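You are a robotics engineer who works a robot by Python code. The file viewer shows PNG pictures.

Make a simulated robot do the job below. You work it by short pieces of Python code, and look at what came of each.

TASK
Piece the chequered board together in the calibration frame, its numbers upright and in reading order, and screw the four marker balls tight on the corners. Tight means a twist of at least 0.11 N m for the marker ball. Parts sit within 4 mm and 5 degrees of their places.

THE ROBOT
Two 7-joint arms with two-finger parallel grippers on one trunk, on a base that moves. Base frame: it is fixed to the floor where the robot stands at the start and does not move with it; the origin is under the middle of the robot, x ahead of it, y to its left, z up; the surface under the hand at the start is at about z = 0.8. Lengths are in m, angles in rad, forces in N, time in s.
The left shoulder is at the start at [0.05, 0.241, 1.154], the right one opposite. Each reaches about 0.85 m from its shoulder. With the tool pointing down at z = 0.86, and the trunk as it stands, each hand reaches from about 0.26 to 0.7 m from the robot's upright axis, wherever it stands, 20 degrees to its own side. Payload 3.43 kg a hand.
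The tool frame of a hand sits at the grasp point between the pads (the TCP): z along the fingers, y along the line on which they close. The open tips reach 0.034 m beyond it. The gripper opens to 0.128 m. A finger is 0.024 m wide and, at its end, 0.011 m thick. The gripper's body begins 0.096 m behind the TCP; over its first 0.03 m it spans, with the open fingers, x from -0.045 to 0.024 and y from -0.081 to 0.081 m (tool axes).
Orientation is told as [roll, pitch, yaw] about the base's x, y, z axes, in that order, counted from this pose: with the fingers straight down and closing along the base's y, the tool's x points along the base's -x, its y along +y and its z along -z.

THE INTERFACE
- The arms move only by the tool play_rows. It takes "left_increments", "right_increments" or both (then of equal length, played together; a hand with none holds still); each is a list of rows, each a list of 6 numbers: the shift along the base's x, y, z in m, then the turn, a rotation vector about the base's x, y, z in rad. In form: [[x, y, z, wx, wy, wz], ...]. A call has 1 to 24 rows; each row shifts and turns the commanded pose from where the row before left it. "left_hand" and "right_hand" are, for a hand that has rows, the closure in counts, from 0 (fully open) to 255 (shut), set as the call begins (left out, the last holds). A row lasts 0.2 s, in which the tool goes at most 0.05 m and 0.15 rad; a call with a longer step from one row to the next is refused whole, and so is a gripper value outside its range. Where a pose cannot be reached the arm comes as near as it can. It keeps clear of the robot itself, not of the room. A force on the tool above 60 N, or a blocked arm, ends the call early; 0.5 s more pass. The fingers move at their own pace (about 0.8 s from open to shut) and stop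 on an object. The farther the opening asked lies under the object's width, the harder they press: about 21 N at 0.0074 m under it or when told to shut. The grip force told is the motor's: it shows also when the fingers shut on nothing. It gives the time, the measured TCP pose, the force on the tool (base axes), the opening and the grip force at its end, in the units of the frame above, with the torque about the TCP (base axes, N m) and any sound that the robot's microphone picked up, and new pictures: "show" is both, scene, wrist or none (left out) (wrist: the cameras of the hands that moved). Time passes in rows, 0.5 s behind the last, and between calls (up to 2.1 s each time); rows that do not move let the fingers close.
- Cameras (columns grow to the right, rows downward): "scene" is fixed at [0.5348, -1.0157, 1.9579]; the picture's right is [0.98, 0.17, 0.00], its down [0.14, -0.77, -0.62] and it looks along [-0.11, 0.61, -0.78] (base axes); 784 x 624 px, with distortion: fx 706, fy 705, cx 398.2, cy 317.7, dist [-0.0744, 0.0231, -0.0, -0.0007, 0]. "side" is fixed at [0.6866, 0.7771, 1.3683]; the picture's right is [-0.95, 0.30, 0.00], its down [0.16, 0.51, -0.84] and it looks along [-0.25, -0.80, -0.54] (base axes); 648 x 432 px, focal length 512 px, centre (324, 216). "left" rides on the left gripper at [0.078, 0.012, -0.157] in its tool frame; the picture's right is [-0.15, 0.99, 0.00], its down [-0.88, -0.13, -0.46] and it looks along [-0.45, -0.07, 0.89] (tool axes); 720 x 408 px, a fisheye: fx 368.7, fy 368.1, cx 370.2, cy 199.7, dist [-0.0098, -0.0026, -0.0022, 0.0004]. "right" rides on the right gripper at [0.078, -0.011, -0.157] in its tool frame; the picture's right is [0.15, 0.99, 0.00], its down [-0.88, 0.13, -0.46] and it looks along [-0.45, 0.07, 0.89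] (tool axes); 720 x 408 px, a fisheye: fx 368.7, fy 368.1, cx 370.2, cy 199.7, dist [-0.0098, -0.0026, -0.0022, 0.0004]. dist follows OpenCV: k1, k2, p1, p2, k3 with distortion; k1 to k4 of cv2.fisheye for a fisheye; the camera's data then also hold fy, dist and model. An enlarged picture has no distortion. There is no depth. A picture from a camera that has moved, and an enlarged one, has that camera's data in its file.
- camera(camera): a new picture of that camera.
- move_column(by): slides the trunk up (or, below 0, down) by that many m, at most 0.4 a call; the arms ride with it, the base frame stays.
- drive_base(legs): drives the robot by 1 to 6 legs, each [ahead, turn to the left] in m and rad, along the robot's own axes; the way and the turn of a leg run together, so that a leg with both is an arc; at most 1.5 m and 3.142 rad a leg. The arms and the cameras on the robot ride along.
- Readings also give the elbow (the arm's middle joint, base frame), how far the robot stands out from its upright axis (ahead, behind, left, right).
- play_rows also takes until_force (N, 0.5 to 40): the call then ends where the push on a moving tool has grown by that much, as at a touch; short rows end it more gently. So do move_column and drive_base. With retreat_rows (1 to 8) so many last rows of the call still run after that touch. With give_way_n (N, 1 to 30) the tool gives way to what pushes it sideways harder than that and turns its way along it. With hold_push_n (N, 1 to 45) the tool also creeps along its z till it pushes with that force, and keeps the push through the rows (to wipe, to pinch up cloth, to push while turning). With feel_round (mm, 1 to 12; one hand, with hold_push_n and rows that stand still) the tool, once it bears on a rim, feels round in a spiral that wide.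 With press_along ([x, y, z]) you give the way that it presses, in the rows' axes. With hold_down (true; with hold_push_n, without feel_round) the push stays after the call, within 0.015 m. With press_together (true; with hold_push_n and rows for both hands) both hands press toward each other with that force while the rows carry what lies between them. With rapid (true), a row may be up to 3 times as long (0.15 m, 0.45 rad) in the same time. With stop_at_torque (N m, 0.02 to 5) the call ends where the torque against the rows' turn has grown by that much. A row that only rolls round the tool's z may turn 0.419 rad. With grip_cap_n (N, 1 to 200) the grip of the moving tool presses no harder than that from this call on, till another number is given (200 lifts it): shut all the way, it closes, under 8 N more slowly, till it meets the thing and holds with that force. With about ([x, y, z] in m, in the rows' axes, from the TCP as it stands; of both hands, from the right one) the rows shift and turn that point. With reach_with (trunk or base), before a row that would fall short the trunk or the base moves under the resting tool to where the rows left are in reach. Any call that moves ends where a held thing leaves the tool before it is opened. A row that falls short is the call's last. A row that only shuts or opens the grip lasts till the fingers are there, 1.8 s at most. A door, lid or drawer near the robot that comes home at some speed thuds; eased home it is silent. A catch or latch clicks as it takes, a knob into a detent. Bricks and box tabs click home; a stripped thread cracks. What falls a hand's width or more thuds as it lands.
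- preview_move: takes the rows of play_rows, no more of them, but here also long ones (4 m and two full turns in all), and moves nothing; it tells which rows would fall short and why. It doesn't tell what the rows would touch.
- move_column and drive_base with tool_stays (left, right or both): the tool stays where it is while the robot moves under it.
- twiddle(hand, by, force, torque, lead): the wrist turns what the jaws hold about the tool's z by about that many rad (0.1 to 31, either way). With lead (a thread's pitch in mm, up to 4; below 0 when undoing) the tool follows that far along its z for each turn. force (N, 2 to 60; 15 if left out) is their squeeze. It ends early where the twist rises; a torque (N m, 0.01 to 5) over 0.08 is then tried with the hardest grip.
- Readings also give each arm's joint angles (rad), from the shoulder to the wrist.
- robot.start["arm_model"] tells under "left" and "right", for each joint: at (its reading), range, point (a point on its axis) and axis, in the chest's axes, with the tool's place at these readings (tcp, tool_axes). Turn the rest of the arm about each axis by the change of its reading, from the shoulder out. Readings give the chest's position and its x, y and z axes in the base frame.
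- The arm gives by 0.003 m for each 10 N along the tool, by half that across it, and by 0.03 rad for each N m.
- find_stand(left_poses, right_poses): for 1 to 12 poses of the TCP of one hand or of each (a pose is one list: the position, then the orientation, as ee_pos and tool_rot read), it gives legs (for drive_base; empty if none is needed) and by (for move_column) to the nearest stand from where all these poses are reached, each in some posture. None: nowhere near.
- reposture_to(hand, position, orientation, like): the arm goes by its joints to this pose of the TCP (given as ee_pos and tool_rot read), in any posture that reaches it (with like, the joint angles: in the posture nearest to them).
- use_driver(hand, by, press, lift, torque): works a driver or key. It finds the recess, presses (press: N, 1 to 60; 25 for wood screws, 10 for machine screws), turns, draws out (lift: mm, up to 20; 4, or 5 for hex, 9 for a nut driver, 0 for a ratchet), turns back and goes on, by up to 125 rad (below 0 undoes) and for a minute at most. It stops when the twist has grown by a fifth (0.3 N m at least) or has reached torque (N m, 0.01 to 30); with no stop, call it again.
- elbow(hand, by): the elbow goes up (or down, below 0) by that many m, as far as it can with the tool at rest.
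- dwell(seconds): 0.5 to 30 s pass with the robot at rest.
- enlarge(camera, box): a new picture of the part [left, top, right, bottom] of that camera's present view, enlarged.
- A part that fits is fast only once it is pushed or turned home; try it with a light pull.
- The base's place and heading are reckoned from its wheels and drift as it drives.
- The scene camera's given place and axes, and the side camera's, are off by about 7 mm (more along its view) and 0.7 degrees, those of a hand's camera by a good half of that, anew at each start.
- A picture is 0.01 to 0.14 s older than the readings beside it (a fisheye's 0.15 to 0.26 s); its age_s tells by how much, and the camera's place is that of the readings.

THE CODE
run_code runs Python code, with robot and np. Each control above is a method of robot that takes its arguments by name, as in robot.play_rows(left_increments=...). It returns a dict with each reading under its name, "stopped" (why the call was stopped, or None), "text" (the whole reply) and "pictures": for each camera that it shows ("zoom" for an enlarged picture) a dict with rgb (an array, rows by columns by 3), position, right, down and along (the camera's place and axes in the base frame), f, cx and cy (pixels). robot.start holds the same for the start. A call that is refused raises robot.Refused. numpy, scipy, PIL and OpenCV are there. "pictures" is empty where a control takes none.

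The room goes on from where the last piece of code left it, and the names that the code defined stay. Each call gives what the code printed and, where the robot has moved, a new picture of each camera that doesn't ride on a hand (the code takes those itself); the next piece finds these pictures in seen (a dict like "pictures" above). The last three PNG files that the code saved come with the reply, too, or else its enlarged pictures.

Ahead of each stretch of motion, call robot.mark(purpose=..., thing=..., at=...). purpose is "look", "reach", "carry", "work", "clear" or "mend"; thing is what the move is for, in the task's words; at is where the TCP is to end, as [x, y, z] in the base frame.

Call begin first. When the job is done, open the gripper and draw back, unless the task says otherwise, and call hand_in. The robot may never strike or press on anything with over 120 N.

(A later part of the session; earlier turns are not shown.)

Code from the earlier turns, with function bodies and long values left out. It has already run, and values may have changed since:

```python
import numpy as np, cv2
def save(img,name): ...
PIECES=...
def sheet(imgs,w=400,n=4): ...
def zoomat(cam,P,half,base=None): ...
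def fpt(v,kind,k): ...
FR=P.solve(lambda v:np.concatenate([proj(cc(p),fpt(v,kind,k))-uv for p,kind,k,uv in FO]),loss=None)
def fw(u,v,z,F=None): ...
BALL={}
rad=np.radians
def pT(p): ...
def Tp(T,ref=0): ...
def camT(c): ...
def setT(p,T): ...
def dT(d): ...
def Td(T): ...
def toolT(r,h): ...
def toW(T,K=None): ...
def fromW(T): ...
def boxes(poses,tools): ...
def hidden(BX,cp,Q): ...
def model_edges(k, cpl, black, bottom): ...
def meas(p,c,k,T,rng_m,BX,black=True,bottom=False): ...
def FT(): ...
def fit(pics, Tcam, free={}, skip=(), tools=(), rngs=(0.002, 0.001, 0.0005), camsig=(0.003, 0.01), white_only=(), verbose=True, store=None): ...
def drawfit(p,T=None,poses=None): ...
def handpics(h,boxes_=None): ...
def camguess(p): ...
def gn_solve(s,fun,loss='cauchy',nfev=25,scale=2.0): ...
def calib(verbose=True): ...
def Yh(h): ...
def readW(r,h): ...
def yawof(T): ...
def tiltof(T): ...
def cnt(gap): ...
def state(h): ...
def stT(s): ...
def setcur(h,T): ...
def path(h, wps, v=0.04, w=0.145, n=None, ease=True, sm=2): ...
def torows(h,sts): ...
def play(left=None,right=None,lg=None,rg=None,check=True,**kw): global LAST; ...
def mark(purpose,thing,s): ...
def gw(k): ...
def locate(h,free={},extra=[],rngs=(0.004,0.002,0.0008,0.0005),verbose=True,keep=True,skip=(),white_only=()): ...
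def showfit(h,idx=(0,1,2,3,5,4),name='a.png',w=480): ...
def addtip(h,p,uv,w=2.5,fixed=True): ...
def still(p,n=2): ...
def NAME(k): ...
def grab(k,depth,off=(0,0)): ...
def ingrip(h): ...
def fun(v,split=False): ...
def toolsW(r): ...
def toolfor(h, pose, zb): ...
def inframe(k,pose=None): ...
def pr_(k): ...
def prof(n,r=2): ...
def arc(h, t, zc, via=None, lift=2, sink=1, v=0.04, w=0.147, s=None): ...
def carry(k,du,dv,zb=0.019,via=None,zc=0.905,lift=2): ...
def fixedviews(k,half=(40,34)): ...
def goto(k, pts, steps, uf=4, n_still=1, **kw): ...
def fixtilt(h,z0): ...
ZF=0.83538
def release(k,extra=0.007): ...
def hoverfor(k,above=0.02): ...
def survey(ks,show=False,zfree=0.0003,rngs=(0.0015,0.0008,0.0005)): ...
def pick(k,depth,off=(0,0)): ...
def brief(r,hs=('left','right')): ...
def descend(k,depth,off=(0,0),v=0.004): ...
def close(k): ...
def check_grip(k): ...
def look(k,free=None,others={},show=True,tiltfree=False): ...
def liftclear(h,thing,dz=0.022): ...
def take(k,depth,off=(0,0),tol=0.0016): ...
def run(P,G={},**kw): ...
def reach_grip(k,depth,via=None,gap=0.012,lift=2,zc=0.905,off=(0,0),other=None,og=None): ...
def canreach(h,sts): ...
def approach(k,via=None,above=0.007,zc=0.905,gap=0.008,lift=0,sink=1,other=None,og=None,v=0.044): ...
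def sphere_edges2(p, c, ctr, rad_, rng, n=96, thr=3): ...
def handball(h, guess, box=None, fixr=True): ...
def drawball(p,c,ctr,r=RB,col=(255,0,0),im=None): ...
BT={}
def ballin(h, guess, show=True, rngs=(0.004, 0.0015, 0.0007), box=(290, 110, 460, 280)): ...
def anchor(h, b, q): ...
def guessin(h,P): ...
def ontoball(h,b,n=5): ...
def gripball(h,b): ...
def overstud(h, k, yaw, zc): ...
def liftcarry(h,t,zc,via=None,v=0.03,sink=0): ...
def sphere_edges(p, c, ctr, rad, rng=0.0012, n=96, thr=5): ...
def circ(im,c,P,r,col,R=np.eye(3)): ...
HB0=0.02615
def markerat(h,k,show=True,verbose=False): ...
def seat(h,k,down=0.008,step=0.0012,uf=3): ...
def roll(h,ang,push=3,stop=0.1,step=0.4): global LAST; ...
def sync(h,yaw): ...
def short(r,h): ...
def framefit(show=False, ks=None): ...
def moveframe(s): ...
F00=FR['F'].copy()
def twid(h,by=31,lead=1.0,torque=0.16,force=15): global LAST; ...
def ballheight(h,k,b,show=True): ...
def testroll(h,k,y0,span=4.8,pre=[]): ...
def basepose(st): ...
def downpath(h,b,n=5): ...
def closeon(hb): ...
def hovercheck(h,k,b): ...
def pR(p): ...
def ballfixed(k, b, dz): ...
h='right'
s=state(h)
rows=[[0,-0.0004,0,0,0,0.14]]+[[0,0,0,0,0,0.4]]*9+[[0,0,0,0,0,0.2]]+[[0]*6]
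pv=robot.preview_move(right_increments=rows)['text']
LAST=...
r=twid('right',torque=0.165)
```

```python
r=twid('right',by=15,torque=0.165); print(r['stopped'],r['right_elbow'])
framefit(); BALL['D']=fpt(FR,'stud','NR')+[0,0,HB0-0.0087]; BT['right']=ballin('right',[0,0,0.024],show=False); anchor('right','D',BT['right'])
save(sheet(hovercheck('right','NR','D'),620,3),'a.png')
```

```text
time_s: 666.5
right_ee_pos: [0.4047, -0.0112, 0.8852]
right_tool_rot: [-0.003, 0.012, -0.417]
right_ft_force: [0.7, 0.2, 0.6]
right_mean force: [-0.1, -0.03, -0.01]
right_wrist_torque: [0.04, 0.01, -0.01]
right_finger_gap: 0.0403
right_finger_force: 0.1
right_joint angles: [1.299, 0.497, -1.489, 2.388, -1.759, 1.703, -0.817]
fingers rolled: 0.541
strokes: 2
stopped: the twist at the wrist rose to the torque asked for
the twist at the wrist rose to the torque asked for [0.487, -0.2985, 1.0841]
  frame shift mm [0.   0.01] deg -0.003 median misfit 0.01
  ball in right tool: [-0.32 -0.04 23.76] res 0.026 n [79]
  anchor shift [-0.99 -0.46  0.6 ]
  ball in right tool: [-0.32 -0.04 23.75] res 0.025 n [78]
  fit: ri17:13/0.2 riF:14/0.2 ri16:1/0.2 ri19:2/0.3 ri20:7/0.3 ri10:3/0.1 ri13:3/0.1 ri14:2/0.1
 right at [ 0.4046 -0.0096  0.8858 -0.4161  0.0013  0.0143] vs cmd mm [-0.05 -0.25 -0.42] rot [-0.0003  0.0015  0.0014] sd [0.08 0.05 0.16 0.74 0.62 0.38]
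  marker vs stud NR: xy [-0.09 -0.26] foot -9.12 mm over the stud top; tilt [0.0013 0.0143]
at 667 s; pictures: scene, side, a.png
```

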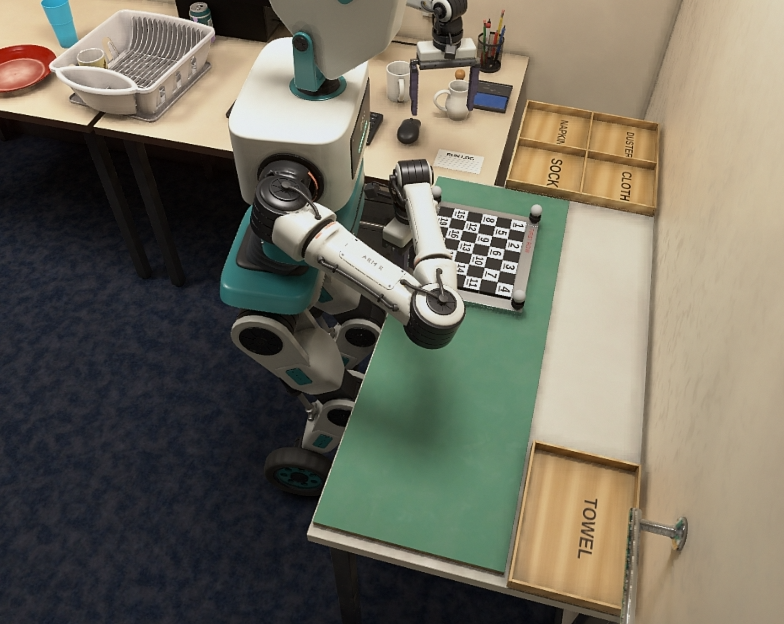

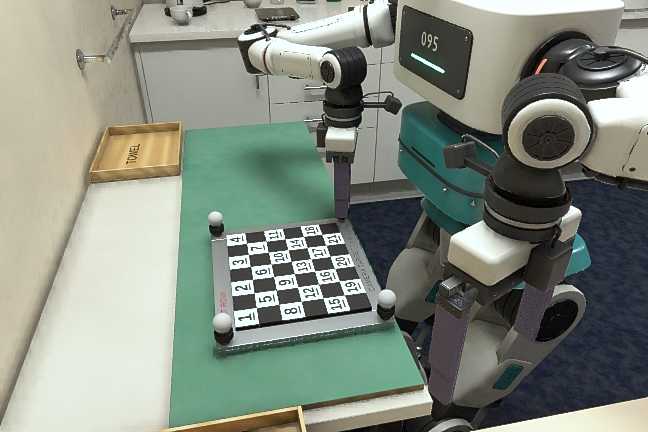

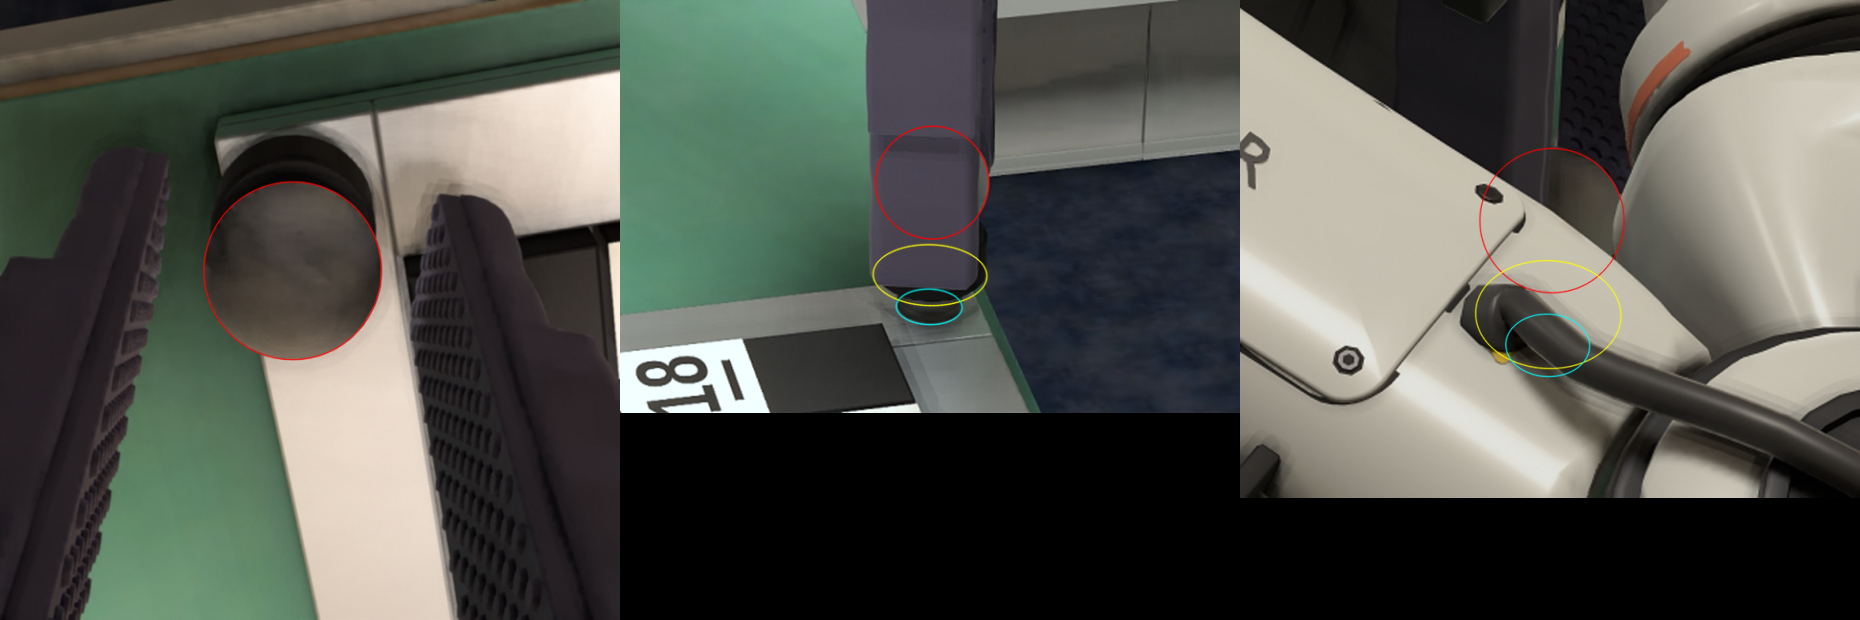

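```python
s=state('right'); PKR=np.r_[0.44,-0.36,0.98,rad(-70),0,0]
pth=[s+[0,0,dz,0,0,0] for dz in(0.006,0.019,0.037)]; pth+=arc('right',PKR,0.98,via=(0.44,-0.18),lift=0,sink=0,v=0.044,s=pth[-1])
mark('clear','marker ball',PKR); r=run({'right':still(pth,1)},{'right':0.128}); print(r['stopped'])
framefit(); print('frame moved in all (mm, mm, deg):',((FR['F']-F00)*[1000,1000,57.3]).round(2))
ims=[]
for k,b in(('FL','A'),('FR','C'),('NL','B'),('NR','D')): ims+=ballfixed(k,b,-0.0087)
survey(list(PIECES)); save(sheet(ims,480,4),'a.png')
p=zoomat('scene',fw(0,0,ZF),85); save(np.ascontiguousarray(np.rot90(p['rgb'])),'b.png')
```

```text
R t=669.7 read [ 0.4402 -0.3604  0.9797] dev [ 0.2 -0.4 -0.3] F(up,left,z) [-0.4  0.1 -0.3] Tq [0.01, 0.02, -0.02] gap 0.1276 0.1 q [ 1.4  1.8 -1.2  2.3 -1.4  1.7 -1.4]
None
  frame shift mm [ 0. -0.] deg 0.002 median misfit 0.01
frame moved in all (mm, mm, deg): [0.2  0.09 0.11]
  FL: foot vs stud top [-0.06 -0.06 -8.68] 0.027 [86, 89]
  FR: foot vs stud top [-0.2  -0.18 -8.68] 0.044 [96, 81]
  NL: foot vs stud top [-0.07 -0.06 -8.75] 0.042 [83, 77]
  NR: foot vs stud top [-0.01  0.35 -8.42] 0.043 [84, 8]
  fit: si1:20/0.2 si3:20/0.1 si6:15/0.1 si9:15/0.1 si8:8/0.2 si10:24/0.1 si12:18/0.1 si13:16/0.1 si14:11/0.1 si16:13/0.1 si17:20/0.1 si19:7/0.2 si20:9/0.1 si18:8/0.2 si4:4/0.1 sc1:30/0.3 sc3:23/0.3 sc6:16/0.3 sc9:16/0.3 sc8:10/0.2 sc10:25/0.2 sc12:22/0.1 sc13:16/0.3 sc14:15/0.3 sc16:16/0.2 sc17:24/0.3 sc19:8/0.1 sc20:12/0.2 sc4:6/0.2 sc18:8/0.3
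  P1: up -0.24 left 0.45 mm, turn -0.03 deg, high -0.03 mm, tilt 0.0000 0.0001
  P3: up -0.34 left 0.62 mm, turn -0.26 deg, high -0.04 mm, tilt -0.0003 0.0001
  P4: up 0.06 left 0.88 mm, turn 0.28 deg, high -0.02 mm, tilt 0.0011 -0.0002
  P6: up -1.34 left 1.01 mm, turn -0.30 deg, high -0.03 mm, tilt 0.0007 -0.0004
  P9: up -1.20 left 1.04 mm, turn 0.01 deg, high -0.02 mm, tilt 0.0006 -0.0001
  P8: up -0.54 left 0.47 mm, turn 0.01 deg, high -0.04 mm, tilt -0.0010 -0.0001
  P10: up -1.12 left 1.43 mm, turn 0.24 deg, high -0.05 mm, tilt 0.0002 -0.0004
  P12: up -0.65 left 0.47 mm, turn -0.01 deg, high -0.06 mm, tilt -0.0001 -0.0009
  P13: up -1.29 left 1.26 mm, turn 0.08 deg, high -0.04 mm, tilt -0.0001 0.0004
  P14: up -1.08 left 1.77 mm, turn 0.07 deg, high -0.05 mm, tilt -0.0002 0.0001
  P16: up -0.91 left 1.00 mm, turn -0.02 deg, high -0.05 mm, tilt 0.0002 -0.0001
  P17: up -0.71 left 1.50 mm, turn 0.00 deg, high -0.06 mm, tilt 0.0003 0.0001
  P18: up -0.74 left 0.44 mm, turn -0.04 deg, high -0.08 mm, tilt 0.0003 0.0012
  P19: up -0.48 left 0.45 mm, turn 0.02 deg, high -0.06 mm, tilt -0.0012 -0.0006
  P20: up -0.45 left 1.00 mm, turn -0.05 deg, high -0.04 mm, tilt 0.0002 -0.0012
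at 670 s; pictures: scene, side, a.png, b.png
```

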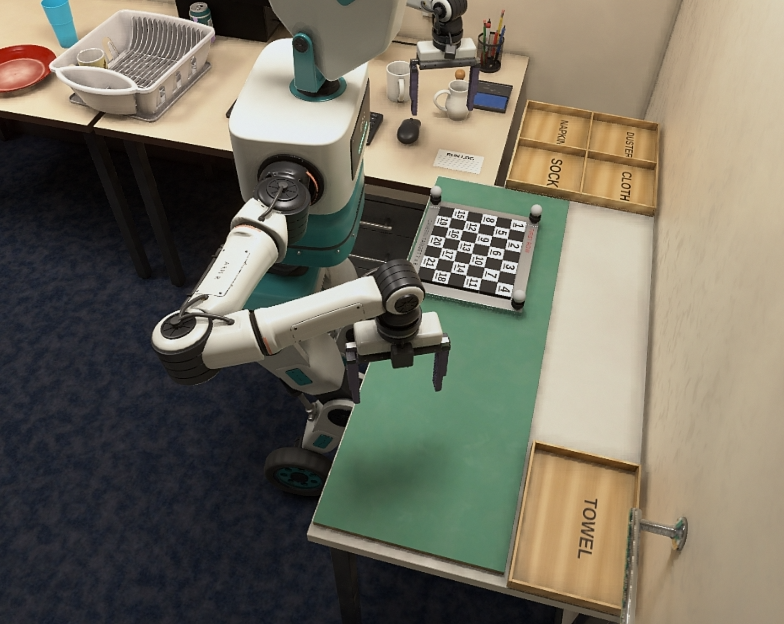

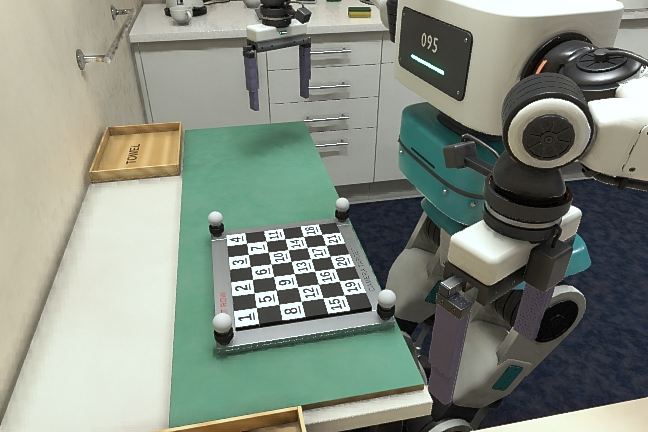

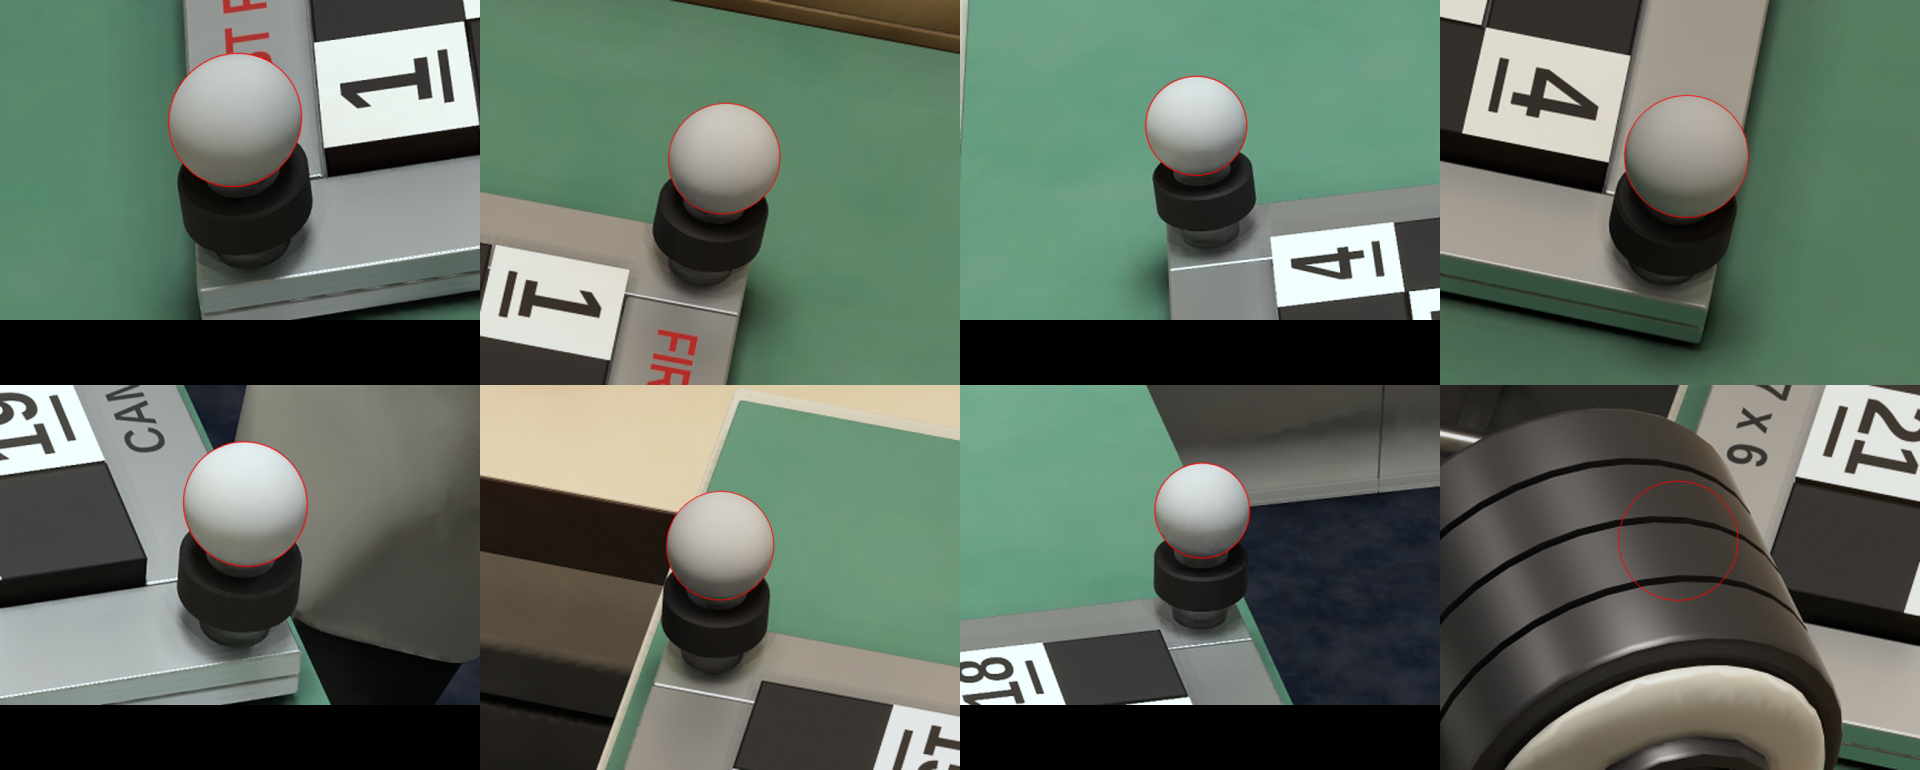

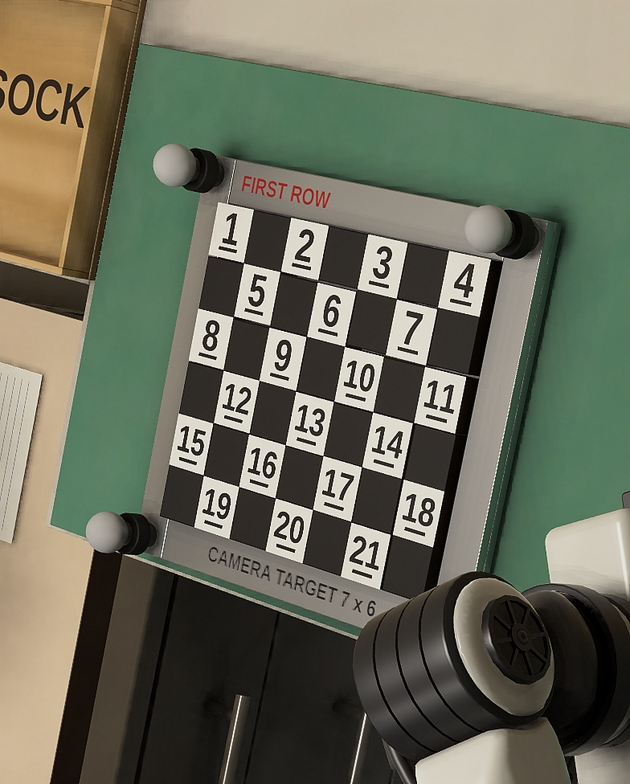

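Request:
hand_in()

```text
Handed in.
```

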